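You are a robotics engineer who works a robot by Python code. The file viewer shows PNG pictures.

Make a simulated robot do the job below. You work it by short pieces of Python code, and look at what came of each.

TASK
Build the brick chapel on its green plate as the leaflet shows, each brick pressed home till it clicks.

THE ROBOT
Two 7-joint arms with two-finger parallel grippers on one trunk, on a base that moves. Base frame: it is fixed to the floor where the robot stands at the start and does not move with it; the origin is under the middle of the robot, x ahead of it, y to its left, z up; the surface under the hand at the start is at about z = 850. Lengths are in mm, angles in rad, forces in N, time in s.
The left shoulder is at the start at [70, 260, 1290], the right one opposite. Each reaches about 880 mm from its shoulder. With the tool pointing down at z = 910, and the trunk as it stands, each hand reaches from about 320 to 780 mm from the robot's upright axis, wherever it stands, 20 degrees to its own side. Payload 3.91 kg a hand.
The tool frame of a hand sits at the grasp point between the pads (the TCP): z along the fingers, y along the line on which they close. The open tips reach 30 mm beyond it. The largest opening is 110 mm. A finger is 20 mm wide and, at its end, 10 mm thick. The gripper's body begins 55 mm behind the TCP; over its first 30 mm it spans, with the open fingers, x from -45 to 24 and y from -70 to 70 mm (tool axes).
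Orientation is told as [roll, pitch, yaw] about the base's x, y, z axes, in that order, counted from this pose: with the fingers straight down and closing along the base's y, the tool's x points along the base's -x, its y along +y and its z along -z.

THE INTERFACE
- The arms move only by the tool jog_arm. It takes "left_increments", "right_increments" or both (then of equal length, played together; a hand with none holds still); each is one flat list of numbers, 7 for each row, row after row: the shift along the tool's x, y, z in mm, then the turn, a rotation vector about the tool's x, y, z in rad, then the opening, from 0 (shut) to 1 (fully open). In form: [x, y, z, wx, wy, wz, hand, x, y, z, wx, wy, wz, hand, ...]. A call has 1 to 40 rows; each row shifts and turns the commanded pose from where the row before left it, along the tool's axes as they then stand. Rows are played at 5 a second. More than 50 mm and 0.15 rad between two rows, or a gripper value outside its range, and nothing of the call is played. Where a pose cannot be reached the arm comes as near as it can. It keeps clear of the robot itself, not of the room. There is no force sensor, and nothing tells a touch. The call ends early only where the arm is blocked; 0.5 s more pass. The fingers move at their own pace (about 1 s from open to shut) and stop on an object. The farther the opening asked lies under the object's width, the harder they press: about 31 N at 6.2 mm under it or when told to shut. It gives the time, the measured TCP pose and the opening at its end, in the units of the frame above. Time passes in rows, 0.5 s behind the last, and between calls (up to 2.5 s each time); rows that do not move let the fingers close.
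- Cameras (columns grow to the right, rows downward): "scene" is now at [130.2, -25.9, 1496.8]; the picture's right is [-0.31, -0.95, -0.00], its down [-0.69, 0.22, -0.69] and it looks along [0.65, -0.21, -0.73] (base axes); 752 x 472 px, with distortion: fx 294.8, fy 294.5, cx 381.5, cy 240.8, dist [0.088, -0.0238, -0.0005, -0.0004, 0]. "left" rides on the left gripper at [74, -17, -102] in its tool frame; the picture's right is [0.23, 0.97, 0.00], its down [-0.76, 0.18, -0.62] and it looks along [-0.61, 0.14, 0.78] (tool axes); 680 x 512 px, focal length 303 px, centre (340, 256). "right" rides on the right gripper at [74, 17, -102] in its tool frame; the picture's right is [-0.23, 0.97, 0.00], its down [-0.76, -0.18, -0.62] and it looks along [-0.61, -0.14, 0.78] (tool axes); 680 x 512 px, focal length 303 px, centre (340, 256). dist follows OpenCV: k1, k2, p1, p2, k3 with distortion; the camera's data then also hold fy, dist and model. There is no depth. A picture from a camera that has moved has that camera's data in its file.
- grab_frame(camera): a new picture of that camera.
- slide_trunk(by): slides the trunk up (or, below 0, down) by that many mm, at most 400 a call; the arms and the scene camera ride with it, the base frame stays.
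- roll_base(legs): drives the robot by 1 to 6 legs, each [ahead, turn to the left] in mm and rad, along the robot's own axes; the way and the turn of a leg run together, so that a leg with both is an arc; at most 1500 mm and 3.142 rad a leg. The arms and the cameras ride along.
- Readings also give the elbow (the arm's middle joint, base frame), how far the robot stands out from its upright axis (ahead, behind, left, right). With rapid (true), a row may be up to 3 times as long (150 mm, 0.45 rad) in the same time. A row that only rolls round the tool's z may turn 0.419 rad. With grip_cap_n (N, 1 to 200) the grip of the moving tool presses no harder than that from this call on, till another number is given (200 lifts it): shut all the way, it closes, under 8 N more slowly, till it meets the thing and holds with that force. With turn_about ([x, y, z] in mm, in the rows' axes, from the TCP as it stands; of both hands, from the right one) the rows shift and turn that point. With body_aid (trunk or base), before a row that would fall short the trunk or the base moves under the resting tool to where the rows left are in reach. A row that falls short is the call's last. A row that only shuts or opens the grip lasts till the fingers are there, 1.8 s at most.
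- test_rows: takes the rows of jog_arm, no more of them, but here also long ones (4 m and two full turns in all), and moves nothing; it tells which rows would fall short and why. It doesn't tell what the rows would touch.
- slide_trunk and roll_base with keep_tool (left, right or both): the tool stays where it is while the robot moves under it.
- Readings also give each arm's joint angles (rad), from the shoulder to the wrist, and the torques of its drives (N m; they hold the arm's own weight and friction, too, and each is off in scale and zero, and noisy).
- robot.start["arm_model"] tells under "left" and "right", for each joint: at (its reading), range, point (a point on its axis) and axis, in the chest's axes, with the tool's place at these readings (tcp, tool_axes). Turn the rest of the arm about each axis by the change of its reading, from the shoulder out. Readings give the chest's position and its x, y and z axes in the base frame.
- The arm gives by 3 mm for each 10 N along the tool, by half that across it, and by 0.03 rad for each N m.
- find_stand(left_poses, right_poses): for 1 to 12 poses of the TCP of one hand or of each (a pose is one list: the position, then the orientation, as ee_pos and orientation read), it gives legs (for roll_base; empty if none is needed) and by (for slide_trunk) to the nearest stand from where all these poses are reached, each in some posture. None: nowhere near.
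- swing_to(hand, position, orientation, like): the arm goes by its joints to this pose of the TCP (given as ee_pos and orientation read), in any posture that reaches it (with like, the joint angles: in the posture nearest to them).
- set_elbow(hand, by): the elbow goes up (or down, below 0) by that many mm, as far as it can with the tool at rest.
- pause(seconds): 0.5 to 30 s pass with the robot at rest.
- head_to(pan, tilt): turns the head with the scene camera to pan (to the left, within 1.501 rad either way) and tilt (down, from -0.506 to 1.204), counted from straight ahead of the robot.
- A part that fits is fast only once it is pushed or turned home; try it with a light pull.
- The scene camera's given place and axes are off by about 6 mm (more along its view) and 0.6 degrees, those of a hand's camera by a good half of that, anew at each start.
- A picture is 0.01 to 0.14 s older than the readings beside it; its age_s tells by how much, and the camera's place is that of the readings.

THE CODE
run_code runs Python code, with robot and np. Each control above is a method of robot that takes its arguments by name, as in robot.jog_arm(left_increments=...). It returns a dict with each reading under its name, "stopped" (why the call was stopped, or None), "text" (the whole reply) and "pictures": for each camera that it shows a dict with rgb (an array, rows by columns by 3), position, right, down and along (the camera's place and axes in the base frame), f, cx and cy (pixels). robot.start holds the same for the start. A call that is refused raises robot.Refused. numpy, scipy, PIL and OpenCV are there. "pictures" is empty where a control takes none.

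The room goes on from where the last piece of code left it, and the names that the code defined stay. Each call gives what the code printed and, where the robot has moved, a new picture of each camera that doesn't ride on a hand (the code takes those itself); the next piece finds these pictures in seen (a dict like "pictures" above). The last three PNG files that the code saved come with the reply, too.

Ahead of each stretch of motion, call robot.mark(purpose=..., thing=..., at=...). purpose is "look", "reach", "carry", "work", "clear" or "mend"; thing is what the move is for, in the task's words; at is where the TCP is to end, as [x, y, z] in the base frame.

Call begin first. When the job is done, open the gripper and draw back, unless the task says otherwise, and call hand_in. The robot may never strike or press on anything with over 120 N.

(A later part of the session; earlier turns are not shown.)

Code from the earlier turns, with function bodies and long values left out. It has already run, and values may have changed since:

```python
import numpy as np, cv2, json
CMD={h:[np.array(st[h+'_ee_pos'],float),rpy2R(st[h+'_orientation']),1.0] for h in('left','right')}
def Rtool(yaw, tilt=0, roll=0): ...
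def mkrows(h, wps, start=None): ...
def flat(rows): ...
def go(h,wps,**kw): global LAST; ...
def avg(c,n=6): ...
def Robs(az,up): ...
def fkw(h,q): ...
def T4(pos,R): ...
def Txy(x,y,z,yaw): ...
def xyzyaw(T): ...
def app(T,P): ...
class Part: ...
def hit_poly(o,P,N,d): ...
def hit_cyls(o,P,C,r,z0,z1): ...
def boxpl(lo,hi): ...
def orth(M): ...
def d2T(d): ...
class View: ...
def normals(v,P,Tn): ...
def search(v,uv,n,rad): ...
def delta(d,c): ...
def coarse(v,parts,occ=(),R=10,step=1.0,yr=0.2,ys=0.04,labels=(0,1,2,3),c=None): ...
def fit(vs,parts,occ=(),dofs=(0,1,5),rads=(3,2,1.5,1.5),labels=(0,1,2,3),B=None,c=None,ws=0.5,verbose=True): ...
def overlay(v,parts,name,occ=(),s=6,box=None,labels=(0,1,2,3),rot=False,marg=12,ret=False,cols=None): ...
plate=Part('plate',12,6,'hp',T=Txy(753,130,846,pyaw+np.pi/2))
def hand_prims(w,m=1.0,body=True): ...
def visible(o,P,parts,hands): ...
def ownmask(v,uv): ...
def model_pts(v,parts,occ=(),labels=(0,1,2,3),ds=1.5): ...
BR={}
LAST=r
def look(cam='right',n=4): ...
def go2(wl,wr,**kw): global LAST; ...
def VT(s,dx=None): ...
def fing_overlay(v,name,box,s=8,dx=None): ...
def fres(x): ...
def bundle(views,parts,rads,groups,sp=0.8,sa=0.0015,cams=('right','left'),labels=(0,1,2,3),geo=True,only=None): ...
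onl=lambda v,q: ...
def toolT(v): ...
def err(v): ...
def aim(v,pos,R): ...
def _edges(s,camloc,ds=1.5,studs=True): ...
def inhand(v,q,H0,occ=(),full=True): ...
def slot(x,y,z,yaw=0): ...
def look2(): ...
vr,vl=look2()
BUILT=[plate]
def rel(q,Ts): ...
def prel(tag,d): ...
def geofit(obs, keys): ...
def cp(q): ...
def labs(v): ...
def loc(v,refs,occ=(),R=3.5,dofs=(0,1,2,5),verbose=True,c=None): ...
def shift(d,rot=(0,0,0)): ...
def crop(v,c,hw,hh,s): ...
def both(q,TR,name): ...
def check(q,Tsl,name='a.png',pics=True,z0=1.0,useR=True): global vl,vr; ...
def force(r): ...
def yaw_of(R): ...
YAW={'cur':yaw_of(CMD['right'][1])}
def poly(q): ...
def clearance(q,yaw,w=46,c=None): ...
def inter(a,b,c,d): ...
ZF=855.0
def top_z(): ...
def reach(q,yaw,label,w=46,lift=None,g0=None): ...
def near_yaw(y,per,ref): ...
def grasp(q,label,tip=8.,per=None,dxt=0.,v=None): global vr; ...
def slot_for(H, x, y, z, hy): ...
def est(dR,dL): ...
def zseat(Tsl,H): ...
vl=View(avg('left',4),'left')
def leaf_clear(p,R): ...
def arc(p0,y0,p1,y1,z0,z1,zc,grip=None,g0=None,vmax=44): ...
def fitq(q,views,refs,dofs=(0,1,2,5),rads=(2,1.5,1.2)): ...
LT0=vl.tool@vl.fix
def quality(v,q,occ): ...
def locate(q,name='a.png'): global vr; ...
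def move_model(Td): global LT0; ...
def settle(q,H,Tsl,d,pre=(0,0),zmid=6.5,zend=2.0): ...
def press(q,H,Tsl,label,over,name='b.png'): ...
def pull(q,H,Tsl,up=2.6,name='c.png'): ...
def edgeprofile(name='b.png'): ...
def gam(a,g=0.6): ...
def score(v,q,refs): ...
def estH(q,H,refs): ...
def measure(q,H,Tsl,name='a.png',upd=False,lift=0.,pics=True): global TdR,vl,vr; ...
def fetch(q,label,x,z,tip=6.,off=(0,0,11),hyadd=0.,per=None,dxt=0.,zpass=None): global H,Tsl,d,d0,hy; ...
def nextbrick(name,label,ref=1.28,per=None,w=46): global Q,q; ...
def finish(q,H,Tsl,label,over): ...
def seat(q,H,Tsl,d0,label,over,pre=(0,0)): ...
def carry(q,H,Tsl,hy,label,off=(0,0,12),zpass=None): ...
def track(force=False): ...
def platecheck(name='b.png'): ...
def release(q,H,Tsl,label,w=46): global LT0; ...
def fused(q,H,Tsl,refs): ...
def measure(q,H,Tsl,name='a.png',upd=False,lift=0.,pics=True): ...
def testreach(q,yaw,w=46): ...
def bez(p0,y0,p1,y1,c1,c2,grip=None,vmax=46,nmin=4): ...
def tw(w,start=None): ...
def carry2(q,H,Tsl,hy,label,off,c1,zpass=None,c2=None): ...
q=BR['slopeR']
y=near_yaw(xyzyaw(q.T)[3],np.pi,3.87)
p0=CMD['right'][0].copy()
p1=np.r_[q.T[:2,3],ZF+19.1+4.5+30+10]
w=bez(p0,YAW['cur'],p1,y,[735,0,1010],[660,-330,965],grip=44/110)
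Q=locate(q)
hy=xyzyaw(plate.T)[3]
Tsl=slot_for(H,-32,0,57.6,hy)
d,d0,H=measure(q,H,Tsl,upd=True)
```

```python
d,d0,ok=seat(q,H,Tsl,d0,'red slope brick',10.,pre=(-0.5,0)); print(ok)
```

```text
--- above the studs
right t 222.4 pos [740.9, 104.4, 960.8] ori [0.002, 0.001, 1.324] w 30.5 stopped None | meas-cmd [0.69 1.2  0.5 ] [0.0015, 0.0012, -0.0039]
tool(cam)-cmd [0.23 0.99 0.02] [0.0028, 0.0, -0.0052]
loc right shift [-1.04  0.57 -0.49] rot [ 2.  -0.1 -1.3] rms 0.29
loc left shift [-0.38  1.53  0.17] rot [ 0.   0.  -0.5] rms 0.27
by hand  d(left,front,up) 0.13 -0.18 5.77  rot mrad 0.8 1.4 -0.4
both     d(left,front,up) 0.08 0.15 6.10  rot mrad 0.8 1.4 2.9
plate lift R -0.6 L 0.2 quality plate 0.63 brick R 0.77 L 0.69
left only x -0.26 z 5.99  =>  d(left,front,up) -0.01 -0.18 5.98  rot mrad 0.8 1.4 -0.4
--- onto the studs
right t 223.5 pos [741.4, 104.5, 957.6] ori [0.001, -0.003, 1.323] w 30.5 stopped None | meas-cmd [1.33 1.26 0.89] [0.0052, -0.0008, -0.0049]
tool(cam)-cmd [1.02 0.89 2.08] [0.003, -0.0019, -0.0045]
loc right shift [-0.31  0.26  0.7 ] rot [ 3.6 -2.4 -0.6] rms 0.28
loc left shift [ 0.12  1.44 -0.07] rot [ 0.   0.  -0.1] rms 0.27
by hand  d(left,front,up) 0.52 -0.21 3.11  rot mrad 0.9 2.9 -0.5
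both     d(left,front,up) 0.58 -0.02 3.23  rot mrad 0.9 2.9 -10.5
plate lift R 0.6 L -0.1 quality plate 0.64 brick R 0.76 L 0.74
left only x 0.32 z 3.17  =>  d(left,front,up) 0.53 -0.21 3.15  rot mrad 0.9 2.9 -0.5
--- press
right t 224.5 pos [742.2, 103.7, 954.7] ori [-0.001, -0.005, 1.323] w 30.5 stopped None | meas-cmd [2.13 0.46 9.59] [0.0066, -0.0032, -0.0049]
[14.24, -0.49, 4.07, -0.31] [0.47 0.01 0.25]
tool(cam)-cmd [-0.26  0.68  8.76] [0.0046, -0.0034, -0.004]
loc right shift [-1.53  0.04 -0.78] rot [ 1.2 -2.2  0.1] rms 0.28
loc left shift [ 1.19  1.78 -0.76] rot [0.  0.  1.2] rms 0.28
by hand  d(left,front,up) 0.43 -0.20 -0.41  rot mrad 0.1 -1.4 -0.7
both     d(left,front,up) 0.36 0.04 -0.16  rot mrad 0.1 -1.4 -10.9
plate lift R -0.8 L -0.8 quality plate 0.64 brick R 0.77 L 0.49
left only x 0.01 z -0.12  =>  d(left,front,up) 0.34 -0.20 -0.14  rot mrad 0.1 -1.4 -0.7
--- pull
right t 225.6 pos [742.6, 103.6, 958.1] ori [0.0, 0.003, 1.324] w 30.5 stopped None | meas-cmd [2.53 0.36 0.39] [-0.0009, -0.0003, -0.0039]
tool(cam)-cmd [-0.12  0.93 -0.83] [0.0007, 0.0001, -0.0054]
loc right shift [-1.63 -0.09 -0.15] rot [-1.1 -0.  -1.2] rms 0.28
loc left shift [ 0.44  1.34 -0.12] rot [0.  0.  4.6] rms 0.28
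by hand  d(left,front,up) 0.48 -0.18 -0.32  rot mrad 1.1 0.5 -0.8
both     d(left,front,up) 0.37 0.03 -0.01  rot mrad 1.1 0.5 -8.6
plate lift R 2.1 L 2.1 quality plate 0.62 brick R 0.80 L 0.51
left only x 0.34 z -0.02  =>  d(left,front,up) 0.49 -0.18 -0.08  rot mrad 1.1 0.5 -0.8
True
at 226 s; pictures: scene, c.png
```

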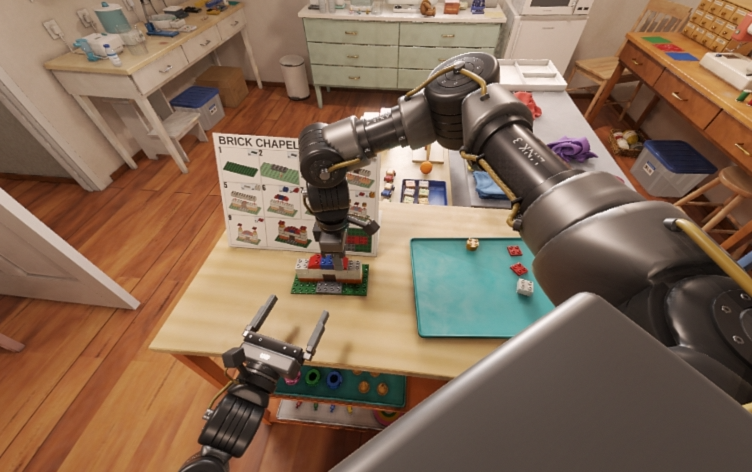

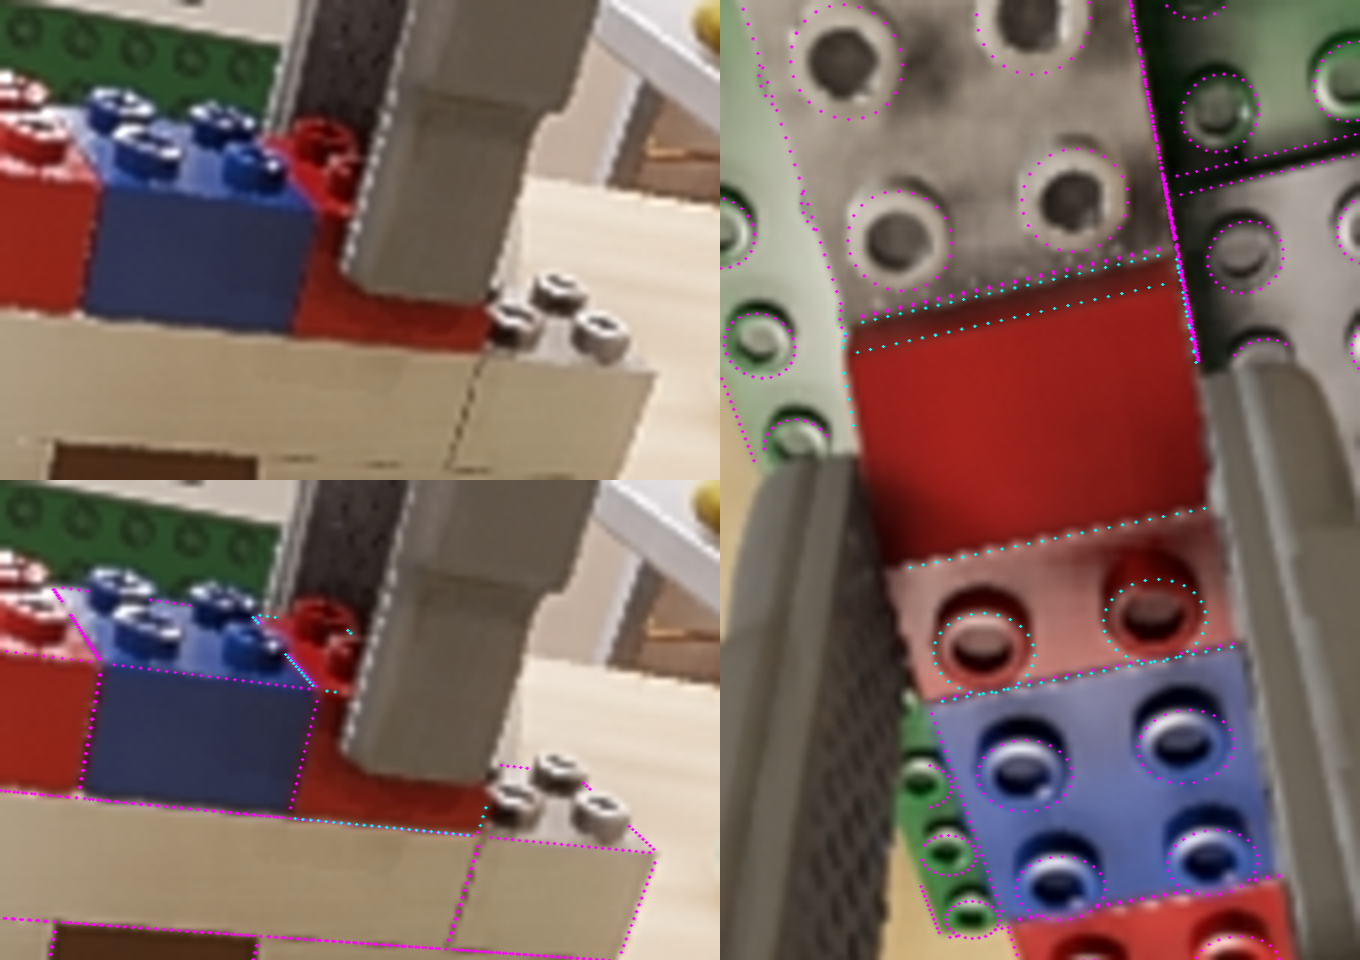

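```python
release(q,H,Tsl,'red slope brick')
def next2(name,label,ref,w=44,per=None,c1=None,c2=None,zh=None):
    global q,Q
    q=BR[name]; per=per or np.pi/2; y=near_yaw(xyzyaw(q.T)[3],per,ref); print('hand yaw %.2f'%y,clearance(q,y,w))
    p0=CMD['right'][0].copy(); p1=np.r_[q.T[:2,3],ZF+19.1+4.5+30+10 if zh is None else zh]
    z0=max(top_z()+30+8,p0[2]); wp=[]
    if z0>p0[2]+1: p0=np.r_[p0[:2],z0]; wp.append((p0,Rtool(YAW['cur']),None,25))
    c1=p0+plate.T[:3,:3]@np.array([-130,0,28]) if c1 is None else c1
    c2=p1+np.array([35,70,45]) if c2 is None else c2
    wp+=bez(p0,YAW['cur'],p1,y,c1,c2,grip=w/110)
    rows,_=mkrows('right',wp); t=robot.test_rows(right_increments=flat(rows))['text']; lc=min(leaf_clear(x[0],x[1]) for x in wp); print(len(rows),t,'leaf',round(lc))
    assert 'every row' in t and lc>30
    robot.mark(purpose='reach',thing=label,at=[*p1[:2],ZF+38])
    go('right',wp); YAW['cur']=y; Q=locate(q); print(LAST['right_joint angles'],xyzyaw(q.T)); platecheck()
    print(clearance(q,near_yaw(xyzyaw(q.T)[3],per,y),w))
next2('white22c','white 2x2 brick',1.1,w=42)
```

```text
right t 227.3 pos [740.5, 105.1, 975.4] ori [0.0, 0.001, 1.324] w 46.5 stopped None | meas-cmd [ 0.43  1.86 -0.23] [0.001, -0.0008, -0.0039]
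plate now [747.0264, 134.0237, 850.1343, 1.3267]
hand yaw 1.01 ((6.0, 'redpB'), 87.7)
15 every row is in reach leaf 94
right t 230.8 pos [619.8, -339.6, 917.3] ori [0.005, -0.002, 1.014] w 42.5 stopped None | meas-cmd [ 0.22  1.36 -1.3 ] [0.0043, 0.0032, 0.0002]
tool(cam)-cmd [-0.09  1.42 -0.99] [0.0027, 0.0006, -0.0008]
fit white22c xyz [ 619.33 -339.12  854.88] yaw 1.0140 n 271 w 135 rms 0.21 sd [0.08 0.09 0.21 0.07]
moved [-0.25  1.84 -0.12] quality 0.78
[1.648, 1.63, -2.068, 2.021, -1.187, -0.178, 1.257] [ 619.33 -339.12  854.88    1.01]
loc left shift [ 2.34  1.53 -0.11] rot [0.  0.  1.1] rms 0.26
left cam minus model [1.53 2.68 1.98] quality {'slopeL': 0.65, 'blue': 0.7, 'slopeR': 0.76}
plate off model [1.13 1.18 0.  ] 0.0025
((5.7, 'redpB'), 87.1)
at 231 s; pictures: scene, a.png, b.png
```

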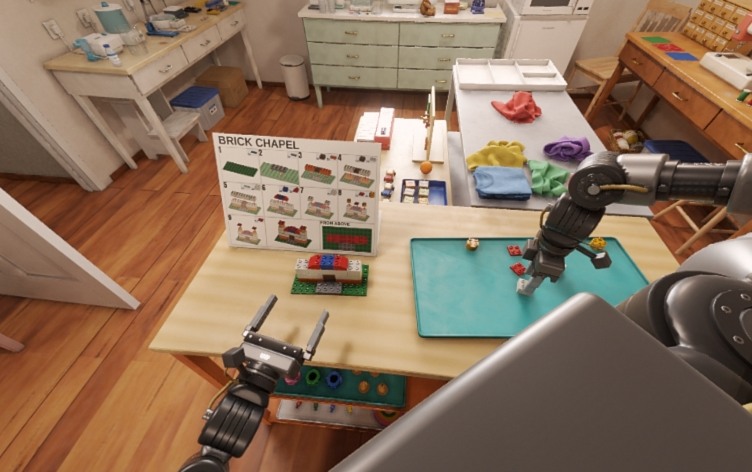

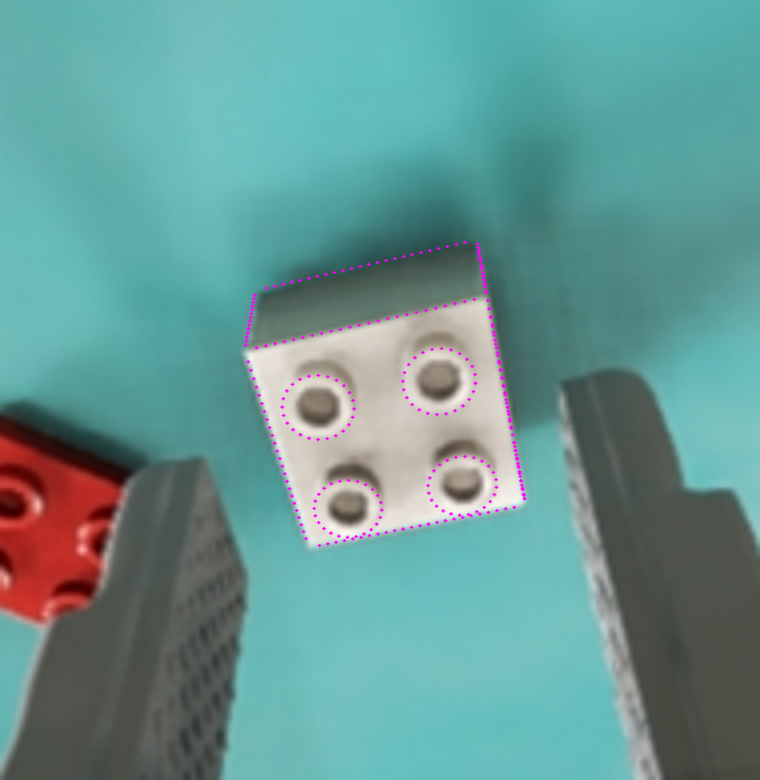

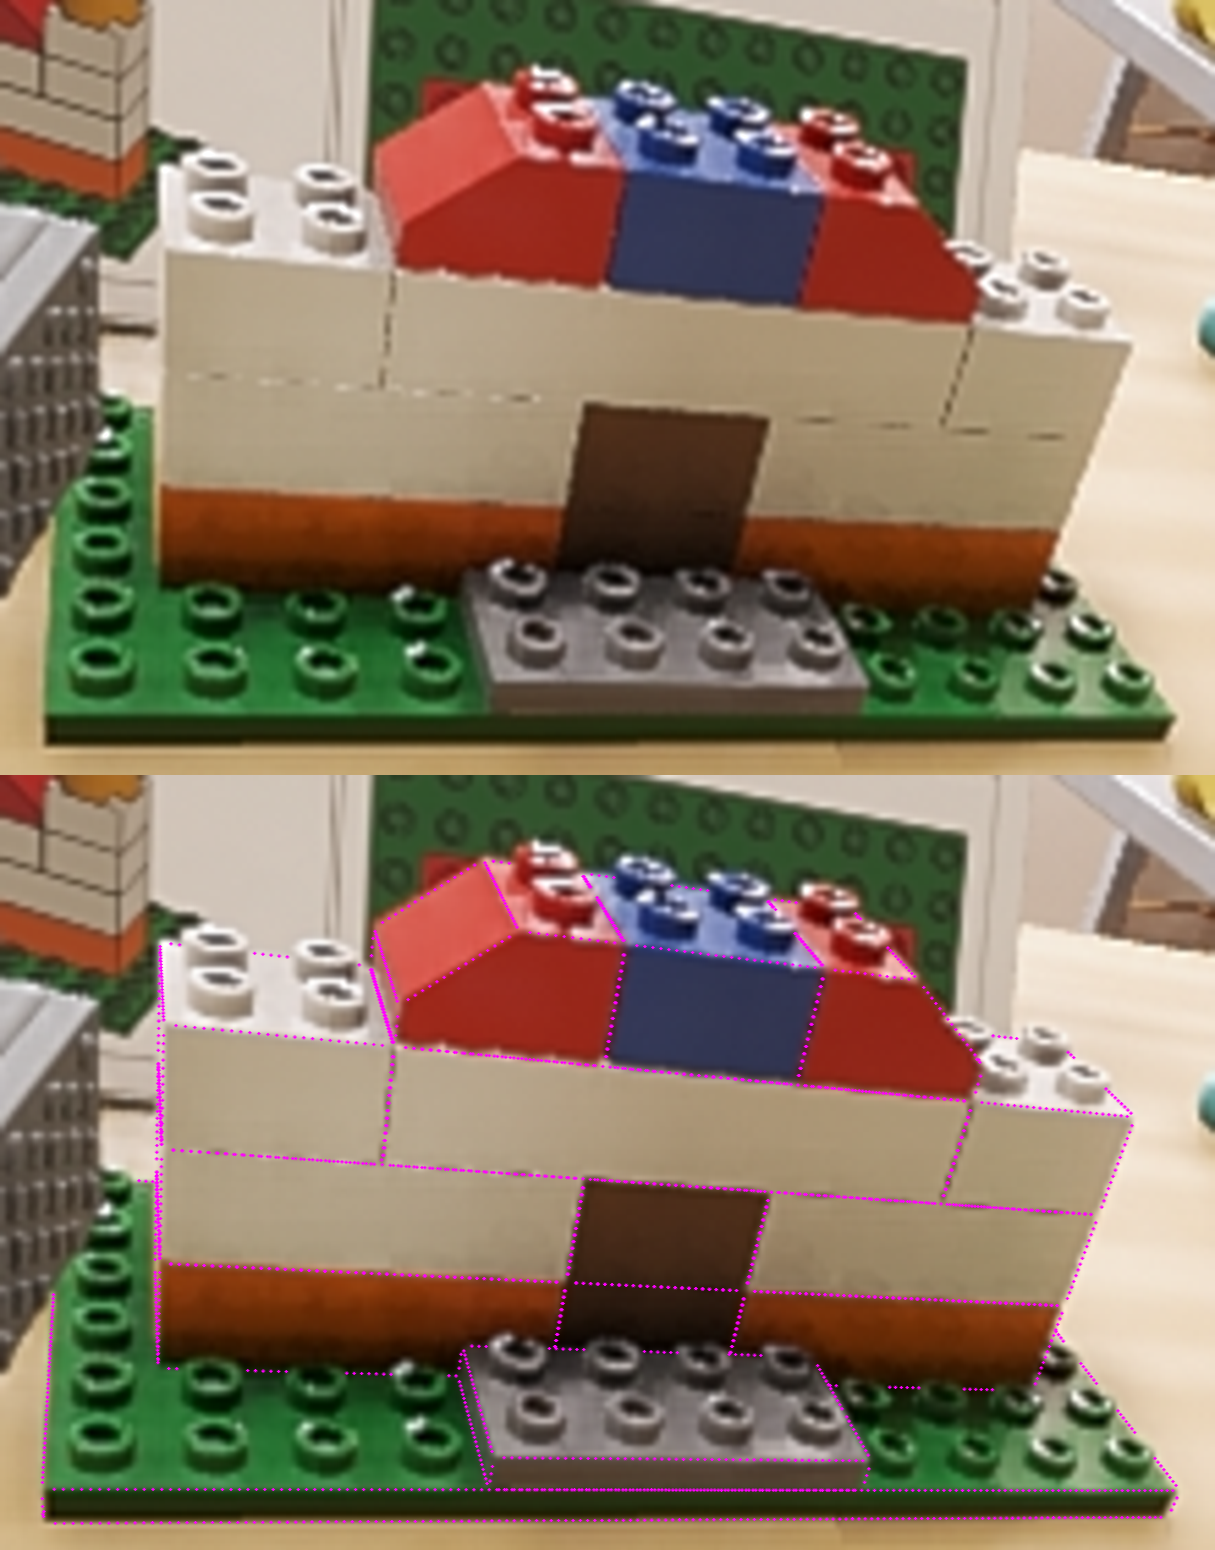

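```python
def fetch2(q,label,x,z,tip,off,zpass=None,c1=None,per=None,c2=None):
    global H,Tsl,d,d0,hy
    H=grasp(q,label,tip,per); print(LAST['right_grip_width'],H[:3,3])
    assert 29<LAST['right_grip_width']<33
    hy=xyzyaw(plate.T)[3]; Tsl=slot_for(H,x,0,z,hy)
    c1=CMD['right'][0]+np.array([35,80,95]) if c1 is None else c1
    carry2(q,H,Tsl,hy,label,off,c1,zpass,c2)
    d,d0,H=measure(q,H,Tsl,upd=True)
fetch2(q,'white 2x2 brick',64,57.6,8.5,(3,0,11))
```

```text
right t 232.7 pos [617.9, -339.7, 894.2] ori [0.002, 0.005, 1.013] w 30.7 stopped None | meas-cmd [-1.1   0.58 -0.17] [-0.0005, 0.0049, -0.0018]
tool(cam)-cmd [-1.63  0.96  0.72] [-0.0017, 0.0039, -0.0025]
in hand [-0.9   0.59 38.52] rot [-0.0, -0.0, 0.0081] rms 0.26
30.7 [-0.9   0.59 38.52]
22 every row is in reach leaf 90
right t 237.5 pos [766.7, 198.9, 964.7] ori [0.003, -0.003, 1.33] w 30.7 stopped None | meas-cmd [3.12 0.67 0.95] [0.0056, 0.0012, -0.0048]
tool(cam)-cmd [2.07 2.04 0.45] [0.0043, 0.0006, -0.0057]
loc right shift [ 1.46  1.11 -0.43] rot [ 0.8 -1.6 -5.2] rms 0.30
loc left shift [-0.23 -0.25  0.18] rot [ 0.   0.  -0.7] rms 0.27
H grasp [-0.9   0.62 38.52] search [-1.2   0.62 39.02] fit [-1.18  0.62 38.94]
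by hand  d(left,front,up) 4.69 0.04 11.68  rot mrad 3.5 -0.7 -0.5
both     d(left,front,up) 4.53 0.10 11.77  rot mrad 3.5 -0.7 20.1
plate lift R -0.4 L 0.2 quality plate 0.60 brick R 0.69 L 0.68
left only x 4.68 z 11.78  =>  d(left,front,up) 4.67 0.04 11.72  rot mrad 3.5 -0.7 -0.5
at 238 s; pictures: scene, a.png
```

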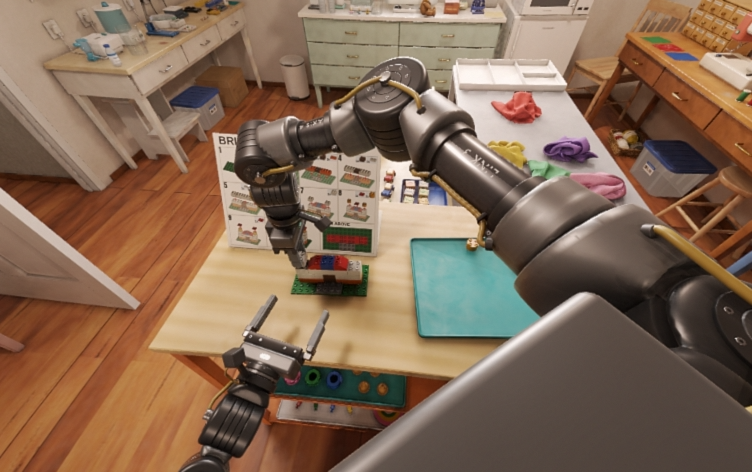

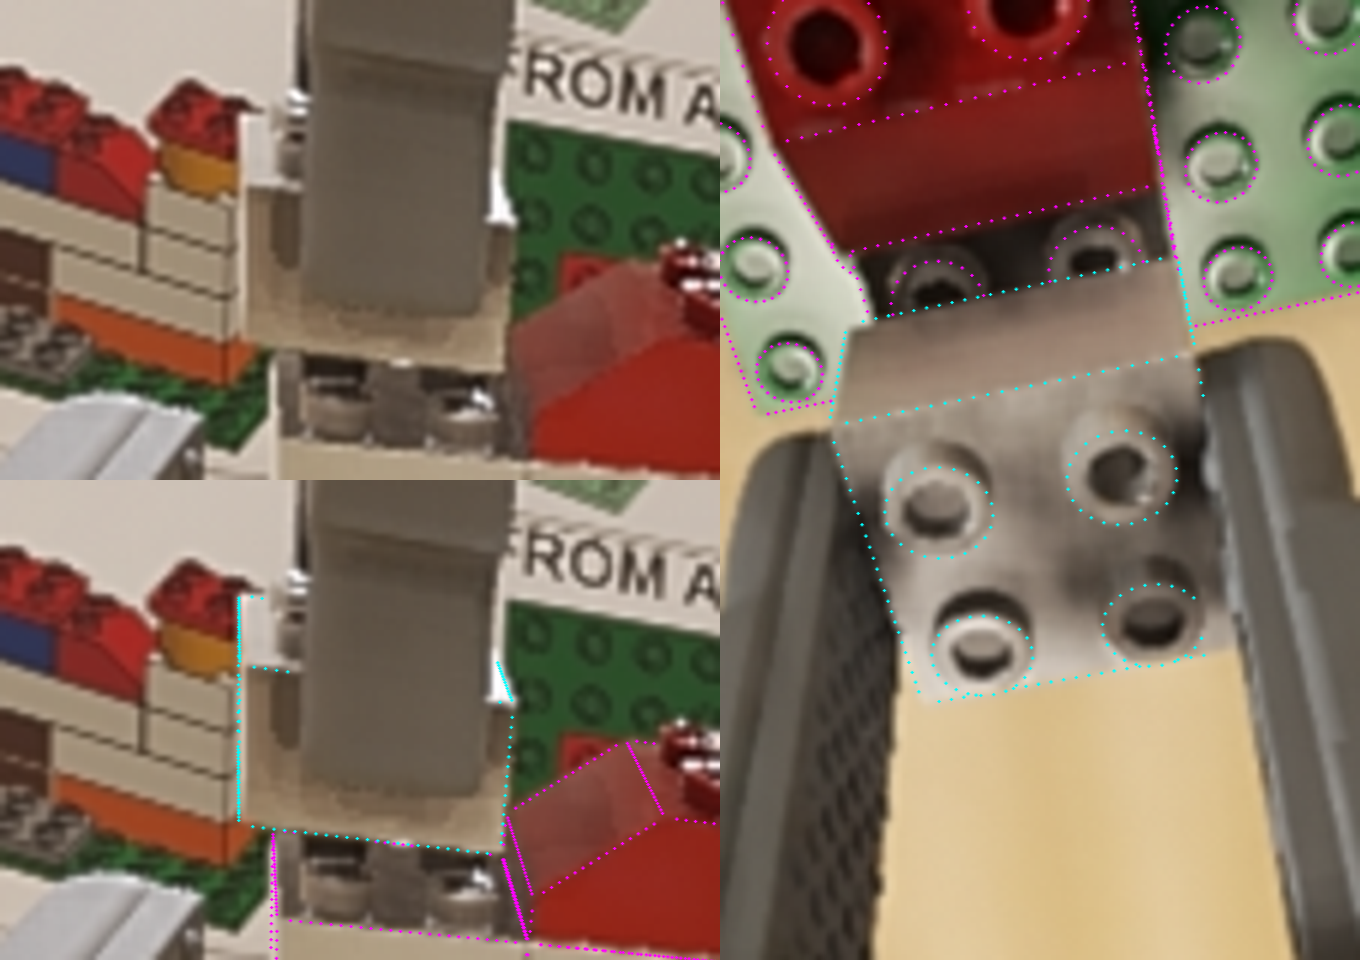

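```python
d,d0,ok=seat(q,H,Tsl,d0,'white 2x2 brick',10.,pre=(0.4,0)); print(ok)
```

```text
--- above the studs
right t 238.6 pos [764.9, 194.9, 958.6] ori [0.001, 0.005, 1.332] w 30.7 stopped None | meas-cmd [2.38 1.1  0.67] [-0.0026, 0.0011, -0.0033]
tool(cam)-cmd [ 0.79  1.57 -0.03] [-0.0031, 0.0036, -0.0044]
loc right shift [ 0.12  0.53 -0.07] rot [ 0.1  2.  -4.3] rms 0.29
loc left shift [-0.14 -0.14  0.13] rot [ 0.   0.  -0.3] rms 0.27
by hand  d(left,front,up) -0.17 0.17 5.11  rot mrad 1.3 5.7 0.5
both     d(left,front,up) -0.57 0.05 5.30  rot mrad 1.3 5.7 12.4
plate lift R -0.1 L 0.1 quality plate 0.62 brick R 0.64 L 0.46
left only x -0.76 z 5.30  =>  d(left,front,up) -0.60 0.17 5.32  rot mrad 1.3 5.7 0.5
--- onto the studs
right t 239.7 pos [765.8, 195.4, 954.3] ori [0.001, 0.005, 1.33] w 30.7 stopped None | meas-cmd [ 3.03  1.17 -0.71] [-0.0026, 0.0011, -0.0053]
tool(cam)-cmd [1.52 1.74 1.85] [-0.003, 0.0021, -0.0047]
loc right shift [0.92 0.75 0.65] rot [-0.3  1.8 -6.6] rms 0.31
loc left shift [0.14 0.47 0.11] rot [ 0.   0.  -2.4] rms 0.28
by hand  d(left,front,up) 0.24 0.16 3.38  rot mrad 0.1 4.8 2.4
both     d(left,front,up) -0.02 0.17 3.57  rot mrad 0.0 4.8 24.8
plate lift R 0.6 L 0.1 quality plate 0.61 brick R 0.68 L 0.60
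left only x 0.64 z 3.67  =>  d(left,front,up) 0.17 0.16 3.58  rot mrad 0.1 4.8 2.4
--- press
right t 241.0 pos [765.1, 195.2, 952.3] ori [-0.001, 0.003, 1.33] w 30.7 stopped None | meas-cmd [2.33 0.97 9.43] [-0.0012, -0.0013, -0.0053]
[14.73, -0.24, 3.57, -1.26] [0.53 0.01 0.21]
tool(cam)-cmd [ 0.82  1.44 11.18] [-0.0026, -0.0001, -0.0058]
loc right shift [0.13 0.41 1.47] rot [-0.7  3.7 -7.7] rms 0.29
loc left shift [ 1.56  0.84 -0.81] rot [ 0.   0.  -1.2] rms 0.29
by hand  d(left,front,up) 0.29 0.19 -0.20  rot mrad -3.6 3.1 2.5
both     d(left,front,up) 0.29 0.03 -0.44  rot mrad -3.6 3.1 13.9
plate lift R 1.4 L -0.8 quality plate 0.62 brick R 0.66 L 0.58
left only x 0.60 z -0.06  =>  d(left,front,up) 0.40 0.19 -0.27  rot mrad -3.6 3.1 2.5
--- pull
right t 242.1 pos [764.7, 194.9, 955.9] ori [0.003, 0.003, 1.33] w 30.7 stopped None | meas-cmd [1.93 0.67 0.43] [-0.0002, 0.0026, -0.0053]
tool(cam)-cmd [3.68 0.26 0.51] [0.0003, 0.0019, -0.0053]
loc right shift [ 2.64 -0.96  0.24] rot [-0.2  7.1 -7. ] rms 0.28
loc left shift [-0.13 -0.8  -0.08] rot [  0.    0.  -28.2] rms 0.28
by hand  d(left,front,up) 0.64 0.18 0.79  rot mrad -4.4 0.4 2.3
both     d(left,front,up) 0.03 0.19 1.14  rot mrad -4.4 0.4 25.9
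plate lift R 2.3 L 2.1 quality plate 0.59 brick R 0.61 L 0.47
left only x -0.33 z 0.80  =>  d(left,front,up) -0.03 0.18 1.13  rot mrad -4.4 0.4 2.3
False
at 242 s; pictures: scene, c.png
```

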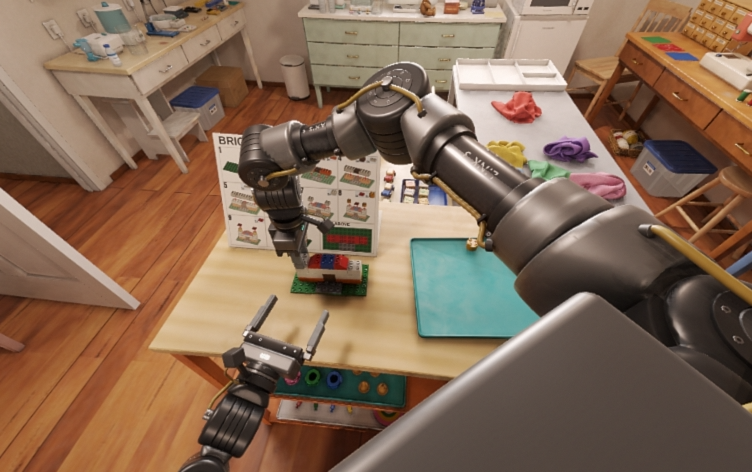

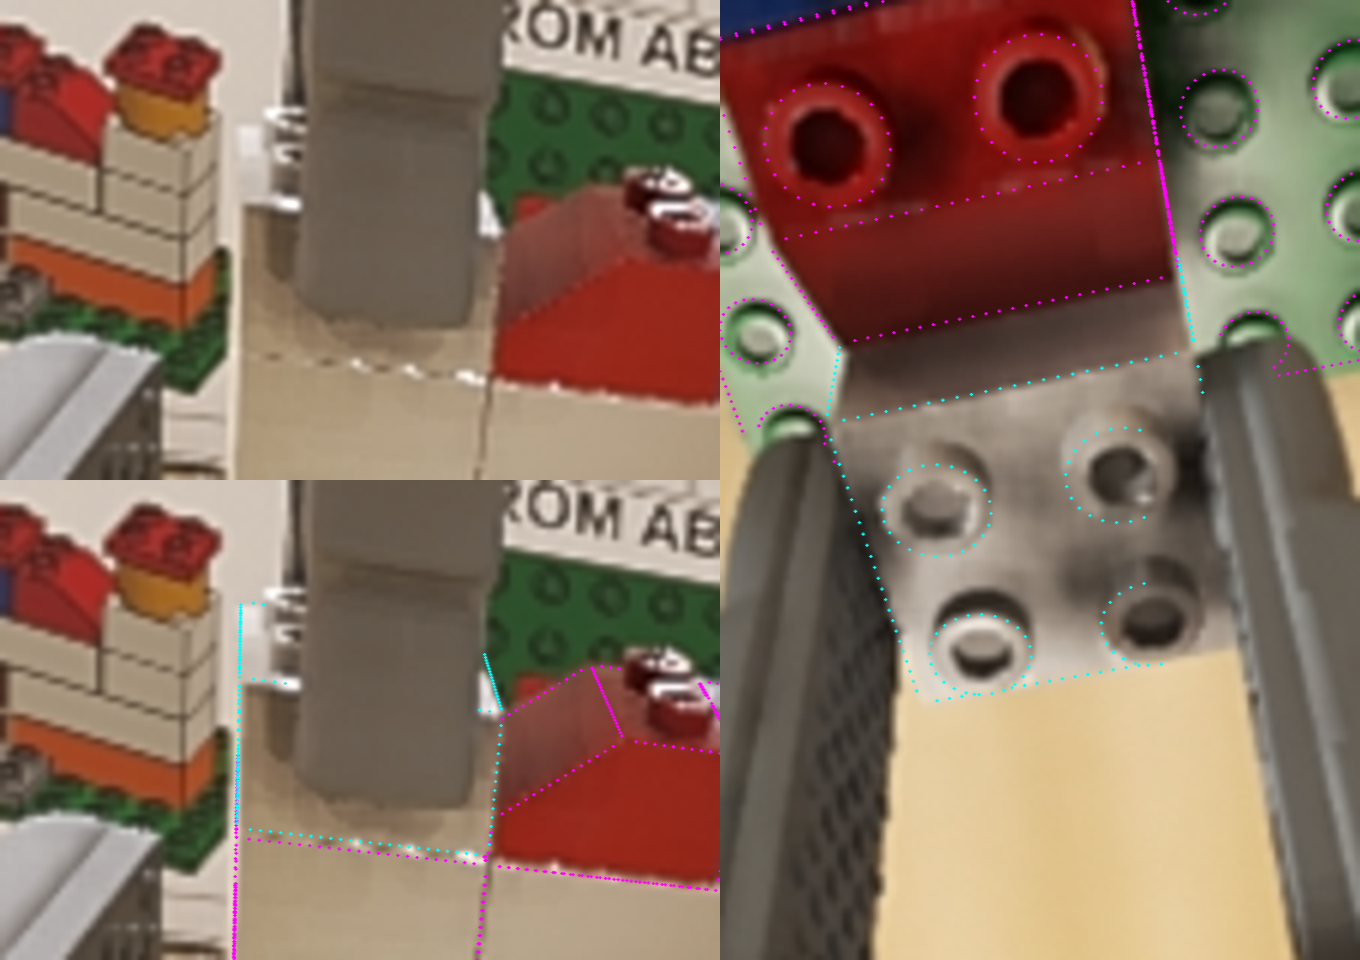

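```python
from PIL import Image
v=avg('left') if 'left' else None
```

```text
at 242 s; pictures: none, as the robot has not moved
```

```python
im=v['rgb']; Image.fromarray(im).save('/tmp/l.png')
c=im[130:400,250:560]; Image.fromarray(cv2.resize(c,None,fx=4.5,fy=4.5,interpolation=cv2.INTER_CUBIC)).save('a.png'); Image.fromarray(im).save('b.png')
```

```text
at 242 s; pictures: l.png, a.png, b.png
```

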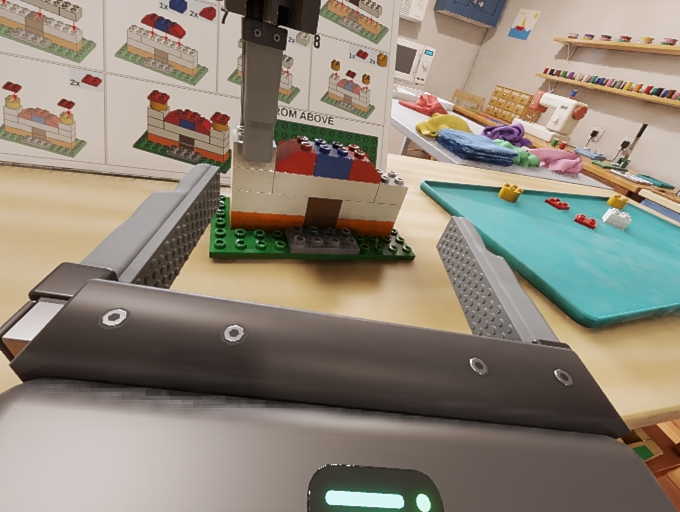

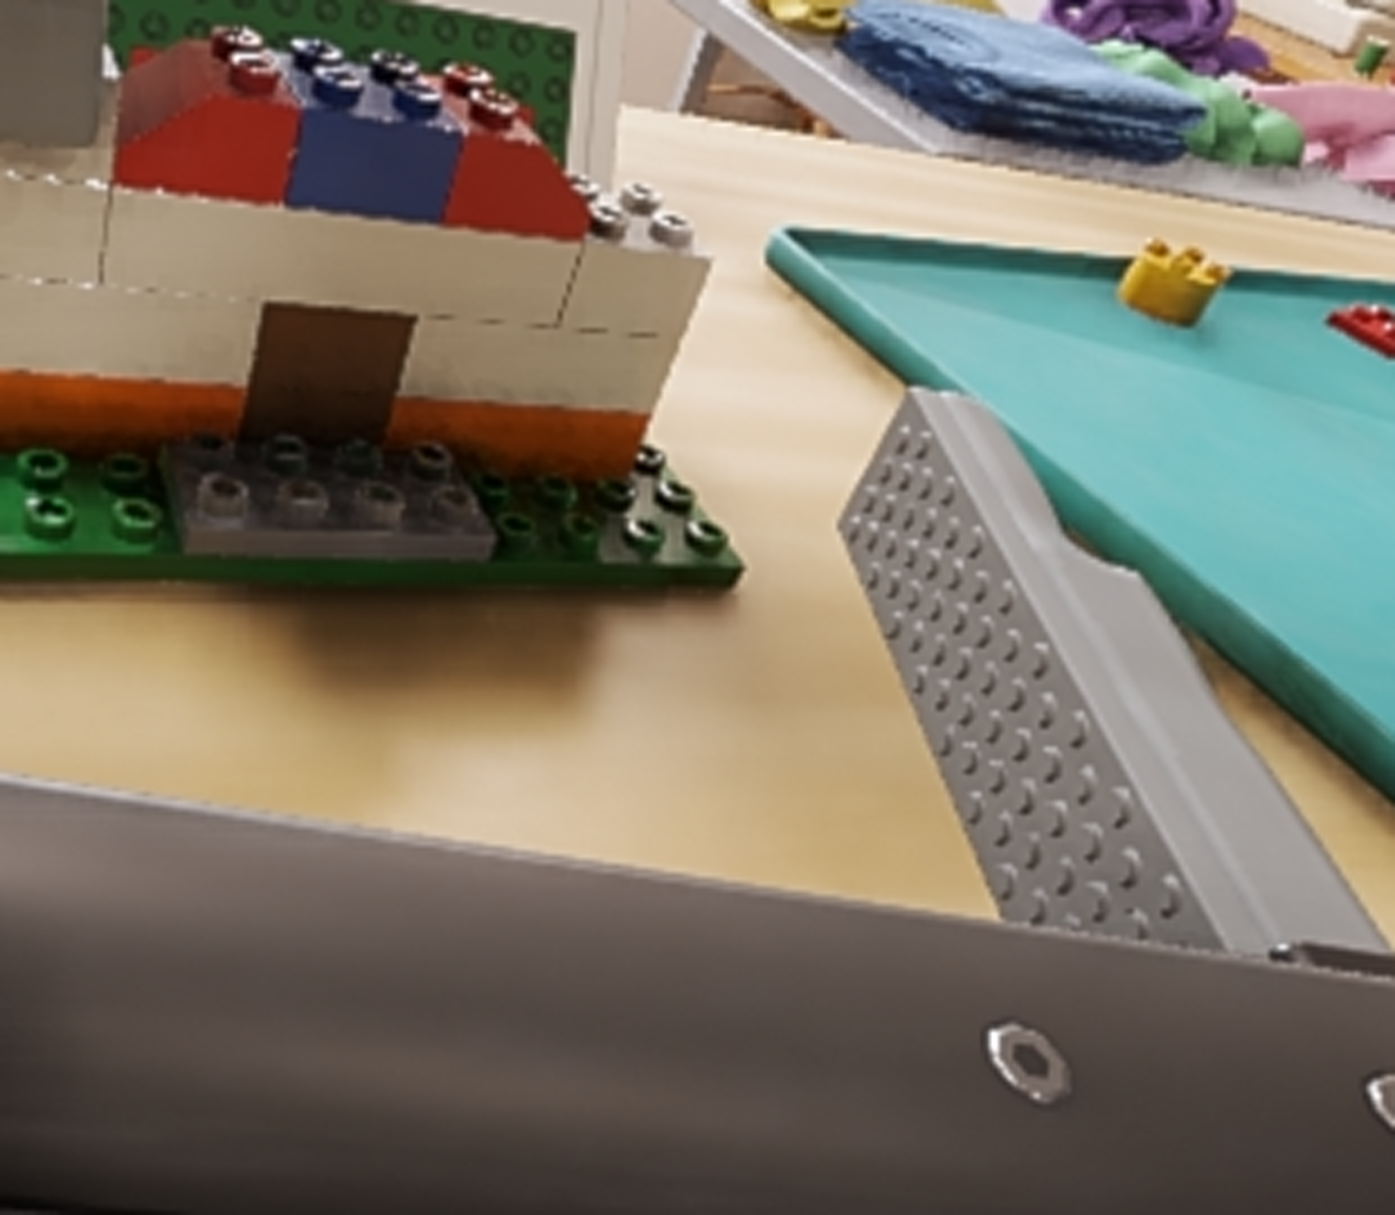

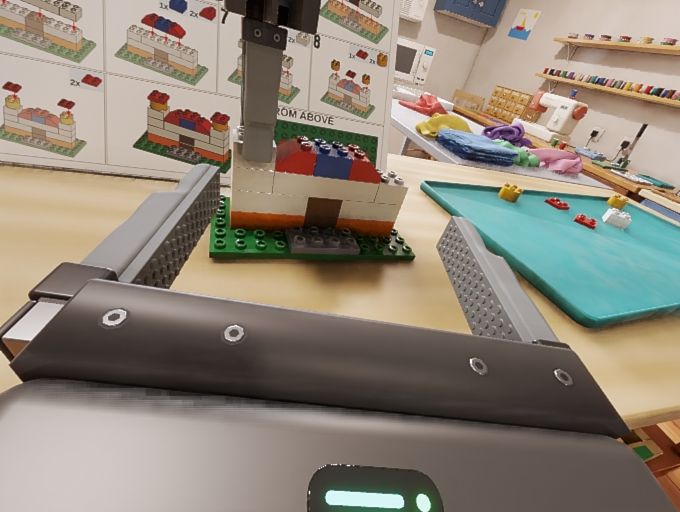

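```python
c=im[120:235,215:330]; Image.fromarray(cv2.resize(c,None,fx=9,fy=9,interpolation=cv2.INTER_CUBIC)).save('a.png')
refs=[x for x in BUILT if x is not q]; fix0=vl.fix.copy()
Td=loc(vl,refs,[q],R=0,dofs=range(6))
for dz in (0.,0.5,1.0):
    q.T=Tsl.copy(); q.T[2,3]+=dz; s0=score(vl,q,refs); fitq(q,[vl],refs,dofs=(0,2),rads=(1.5,1.2)); print(dz,round(s0,2),rel(q,Tsl)[:3],quality(vl,q,refs))
q.T=toolT(vr)@H
```

```text
loc left shift [ 0.27  0.13 -0.13] rot [ 4.9 -1.4  6.6] rms 0.28
0.0 5.61 [-0.23 -0.    0.05] 0.7580752968788147
0.5 5.46 [-0.22  0.    0.07] 0.7662019729614258
1.0 5.51 [-0.21  0.    0.13] 0.7710973024368286
at 242 s; pictures: a.png
```

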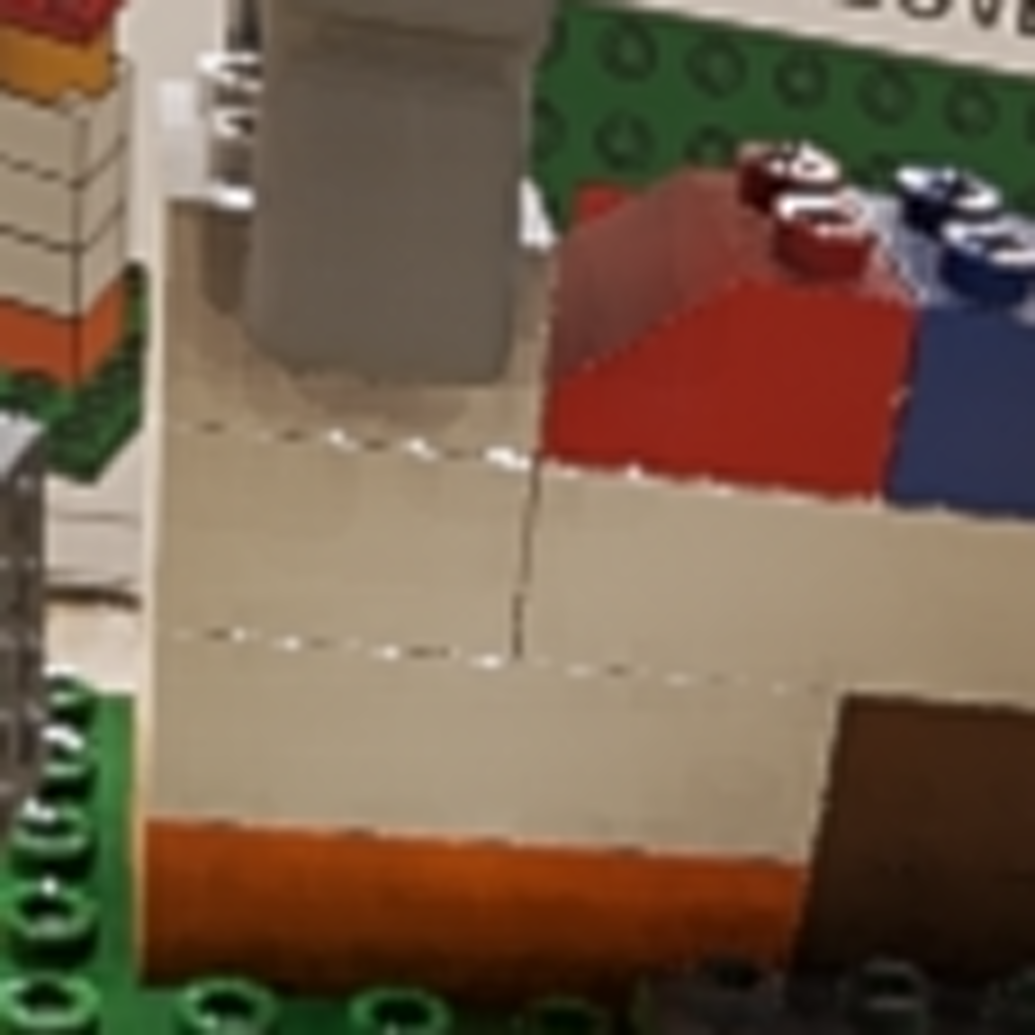

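```python
def _measure(q,H,Tsl,name='a.png',upd=False,lift=0.,pics=True):
    global vr,vl,TdR
    vr,vl=look2(); refs=[x for x in BUILT if x is not q]
    vr.fix=np.linalg.inv(vr.tool)@T4([0,0,-lift],np.eye(3))@vr.tool
    q.T=toolT(vr)@H; TdR=loc(vr,refs,[q],dofs=range(6),R=3.5)
    q.T=toolT(vr)@H
    Tl=LT0.copy(); Tl[2,3]-=lift; vl.fix=np.linalg.inv(vl.tool)@Tl
    vl.other=(toolT(vr),vr.w); TdL=loc(vl,refs,[q],R=2.8)
    if lift>0: TdL=loc(vl,refs,[q],R=0,dofs=range(6))@TdL
    if upd: H=estH(q,H,refs)
    q.T=toolT(vr)@H; d0=rel(q,Tsl); prel('by hand ',d0); T=q.T.copy()
    fitq(q,[vr,vl],refs,rads=(1.5,1.2)); d=rel(q,Tsl); prel('both    ',d); q.T=T
    print('plate lift R %.1f L %.1f'%(lift+app(TdR,Tsl[:3,3])[2]-Tsl[2,3],lift+app(TdL,Tsl[:3,3])[2]-Tsl[2,3]),'quality plate %.2f brick R %.2f L %.2f'%(quality(vr,plate,refs+[q]),quality(vr,q,refs),quality(vl,q,refs)))
    if pics: both(q,q.T.copy(),name)
    return d,d0,H
release(q,H,Tsl,'white 2x2 brick')
next2('white22d','white 2x2 brick',1.3,w=44)
```

```text
right t 243.7 pos [765.4, 194.3, 976.8] ori [0.004, 0.003, 1.33] w 46.6 stopped None | meas-cmd [2.63 0.07 1.17] [0.0, 0.0036, -0.0053]
plate now [749.1061, 133.3784, 850.1343, 1.3204]
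hand yaw 2.02 ((47.5, 'redpA'), 72.6)
21 every row is in reach leaf 82
right t 248.5 pos [663.4, -449.0, 917.3] ori [0.002, -0.003, 2.019] w 44.4 stopped None | meas-cmd [ 1.35  0.14 -1.3 ] [0.0018, 0.0031, -0.0044]
tool(cam)-cmd [ 0.37 -0.68 -1.15] [0.003, 0.0013, -0.0059]
fit white22d xyz [ 662.69 -450.85  854.08] yaw 0.4491 n 271 w 137 rms 0.20 sd [0.04 0.09 0.19 0.06]
moved [ 0.64 -1.71 -0.92] quality 0.76
[1.85, 1.656, -2.225, 1.58, -1.196, -0.023, -0.176] [ 662.69 -450.85  854.08    0.45]
loc left shift [-2.33  1.01  0.  ] rot [0.  0.  7.1] rms 0.27
left cam minus model [-0.61  3.63  1.38] quality {'blue': 0.73, 'slopeR': 0.73, 'white22c': 0.69}
plate off model [-1.01  2.13  0.  ] 0.0080
model moved to [748.099, 135.504, 850.134, 1.328]
((48.4, 'redpA'), 71.6)
at 249 s; pictures: scene, a.png, b.png
```

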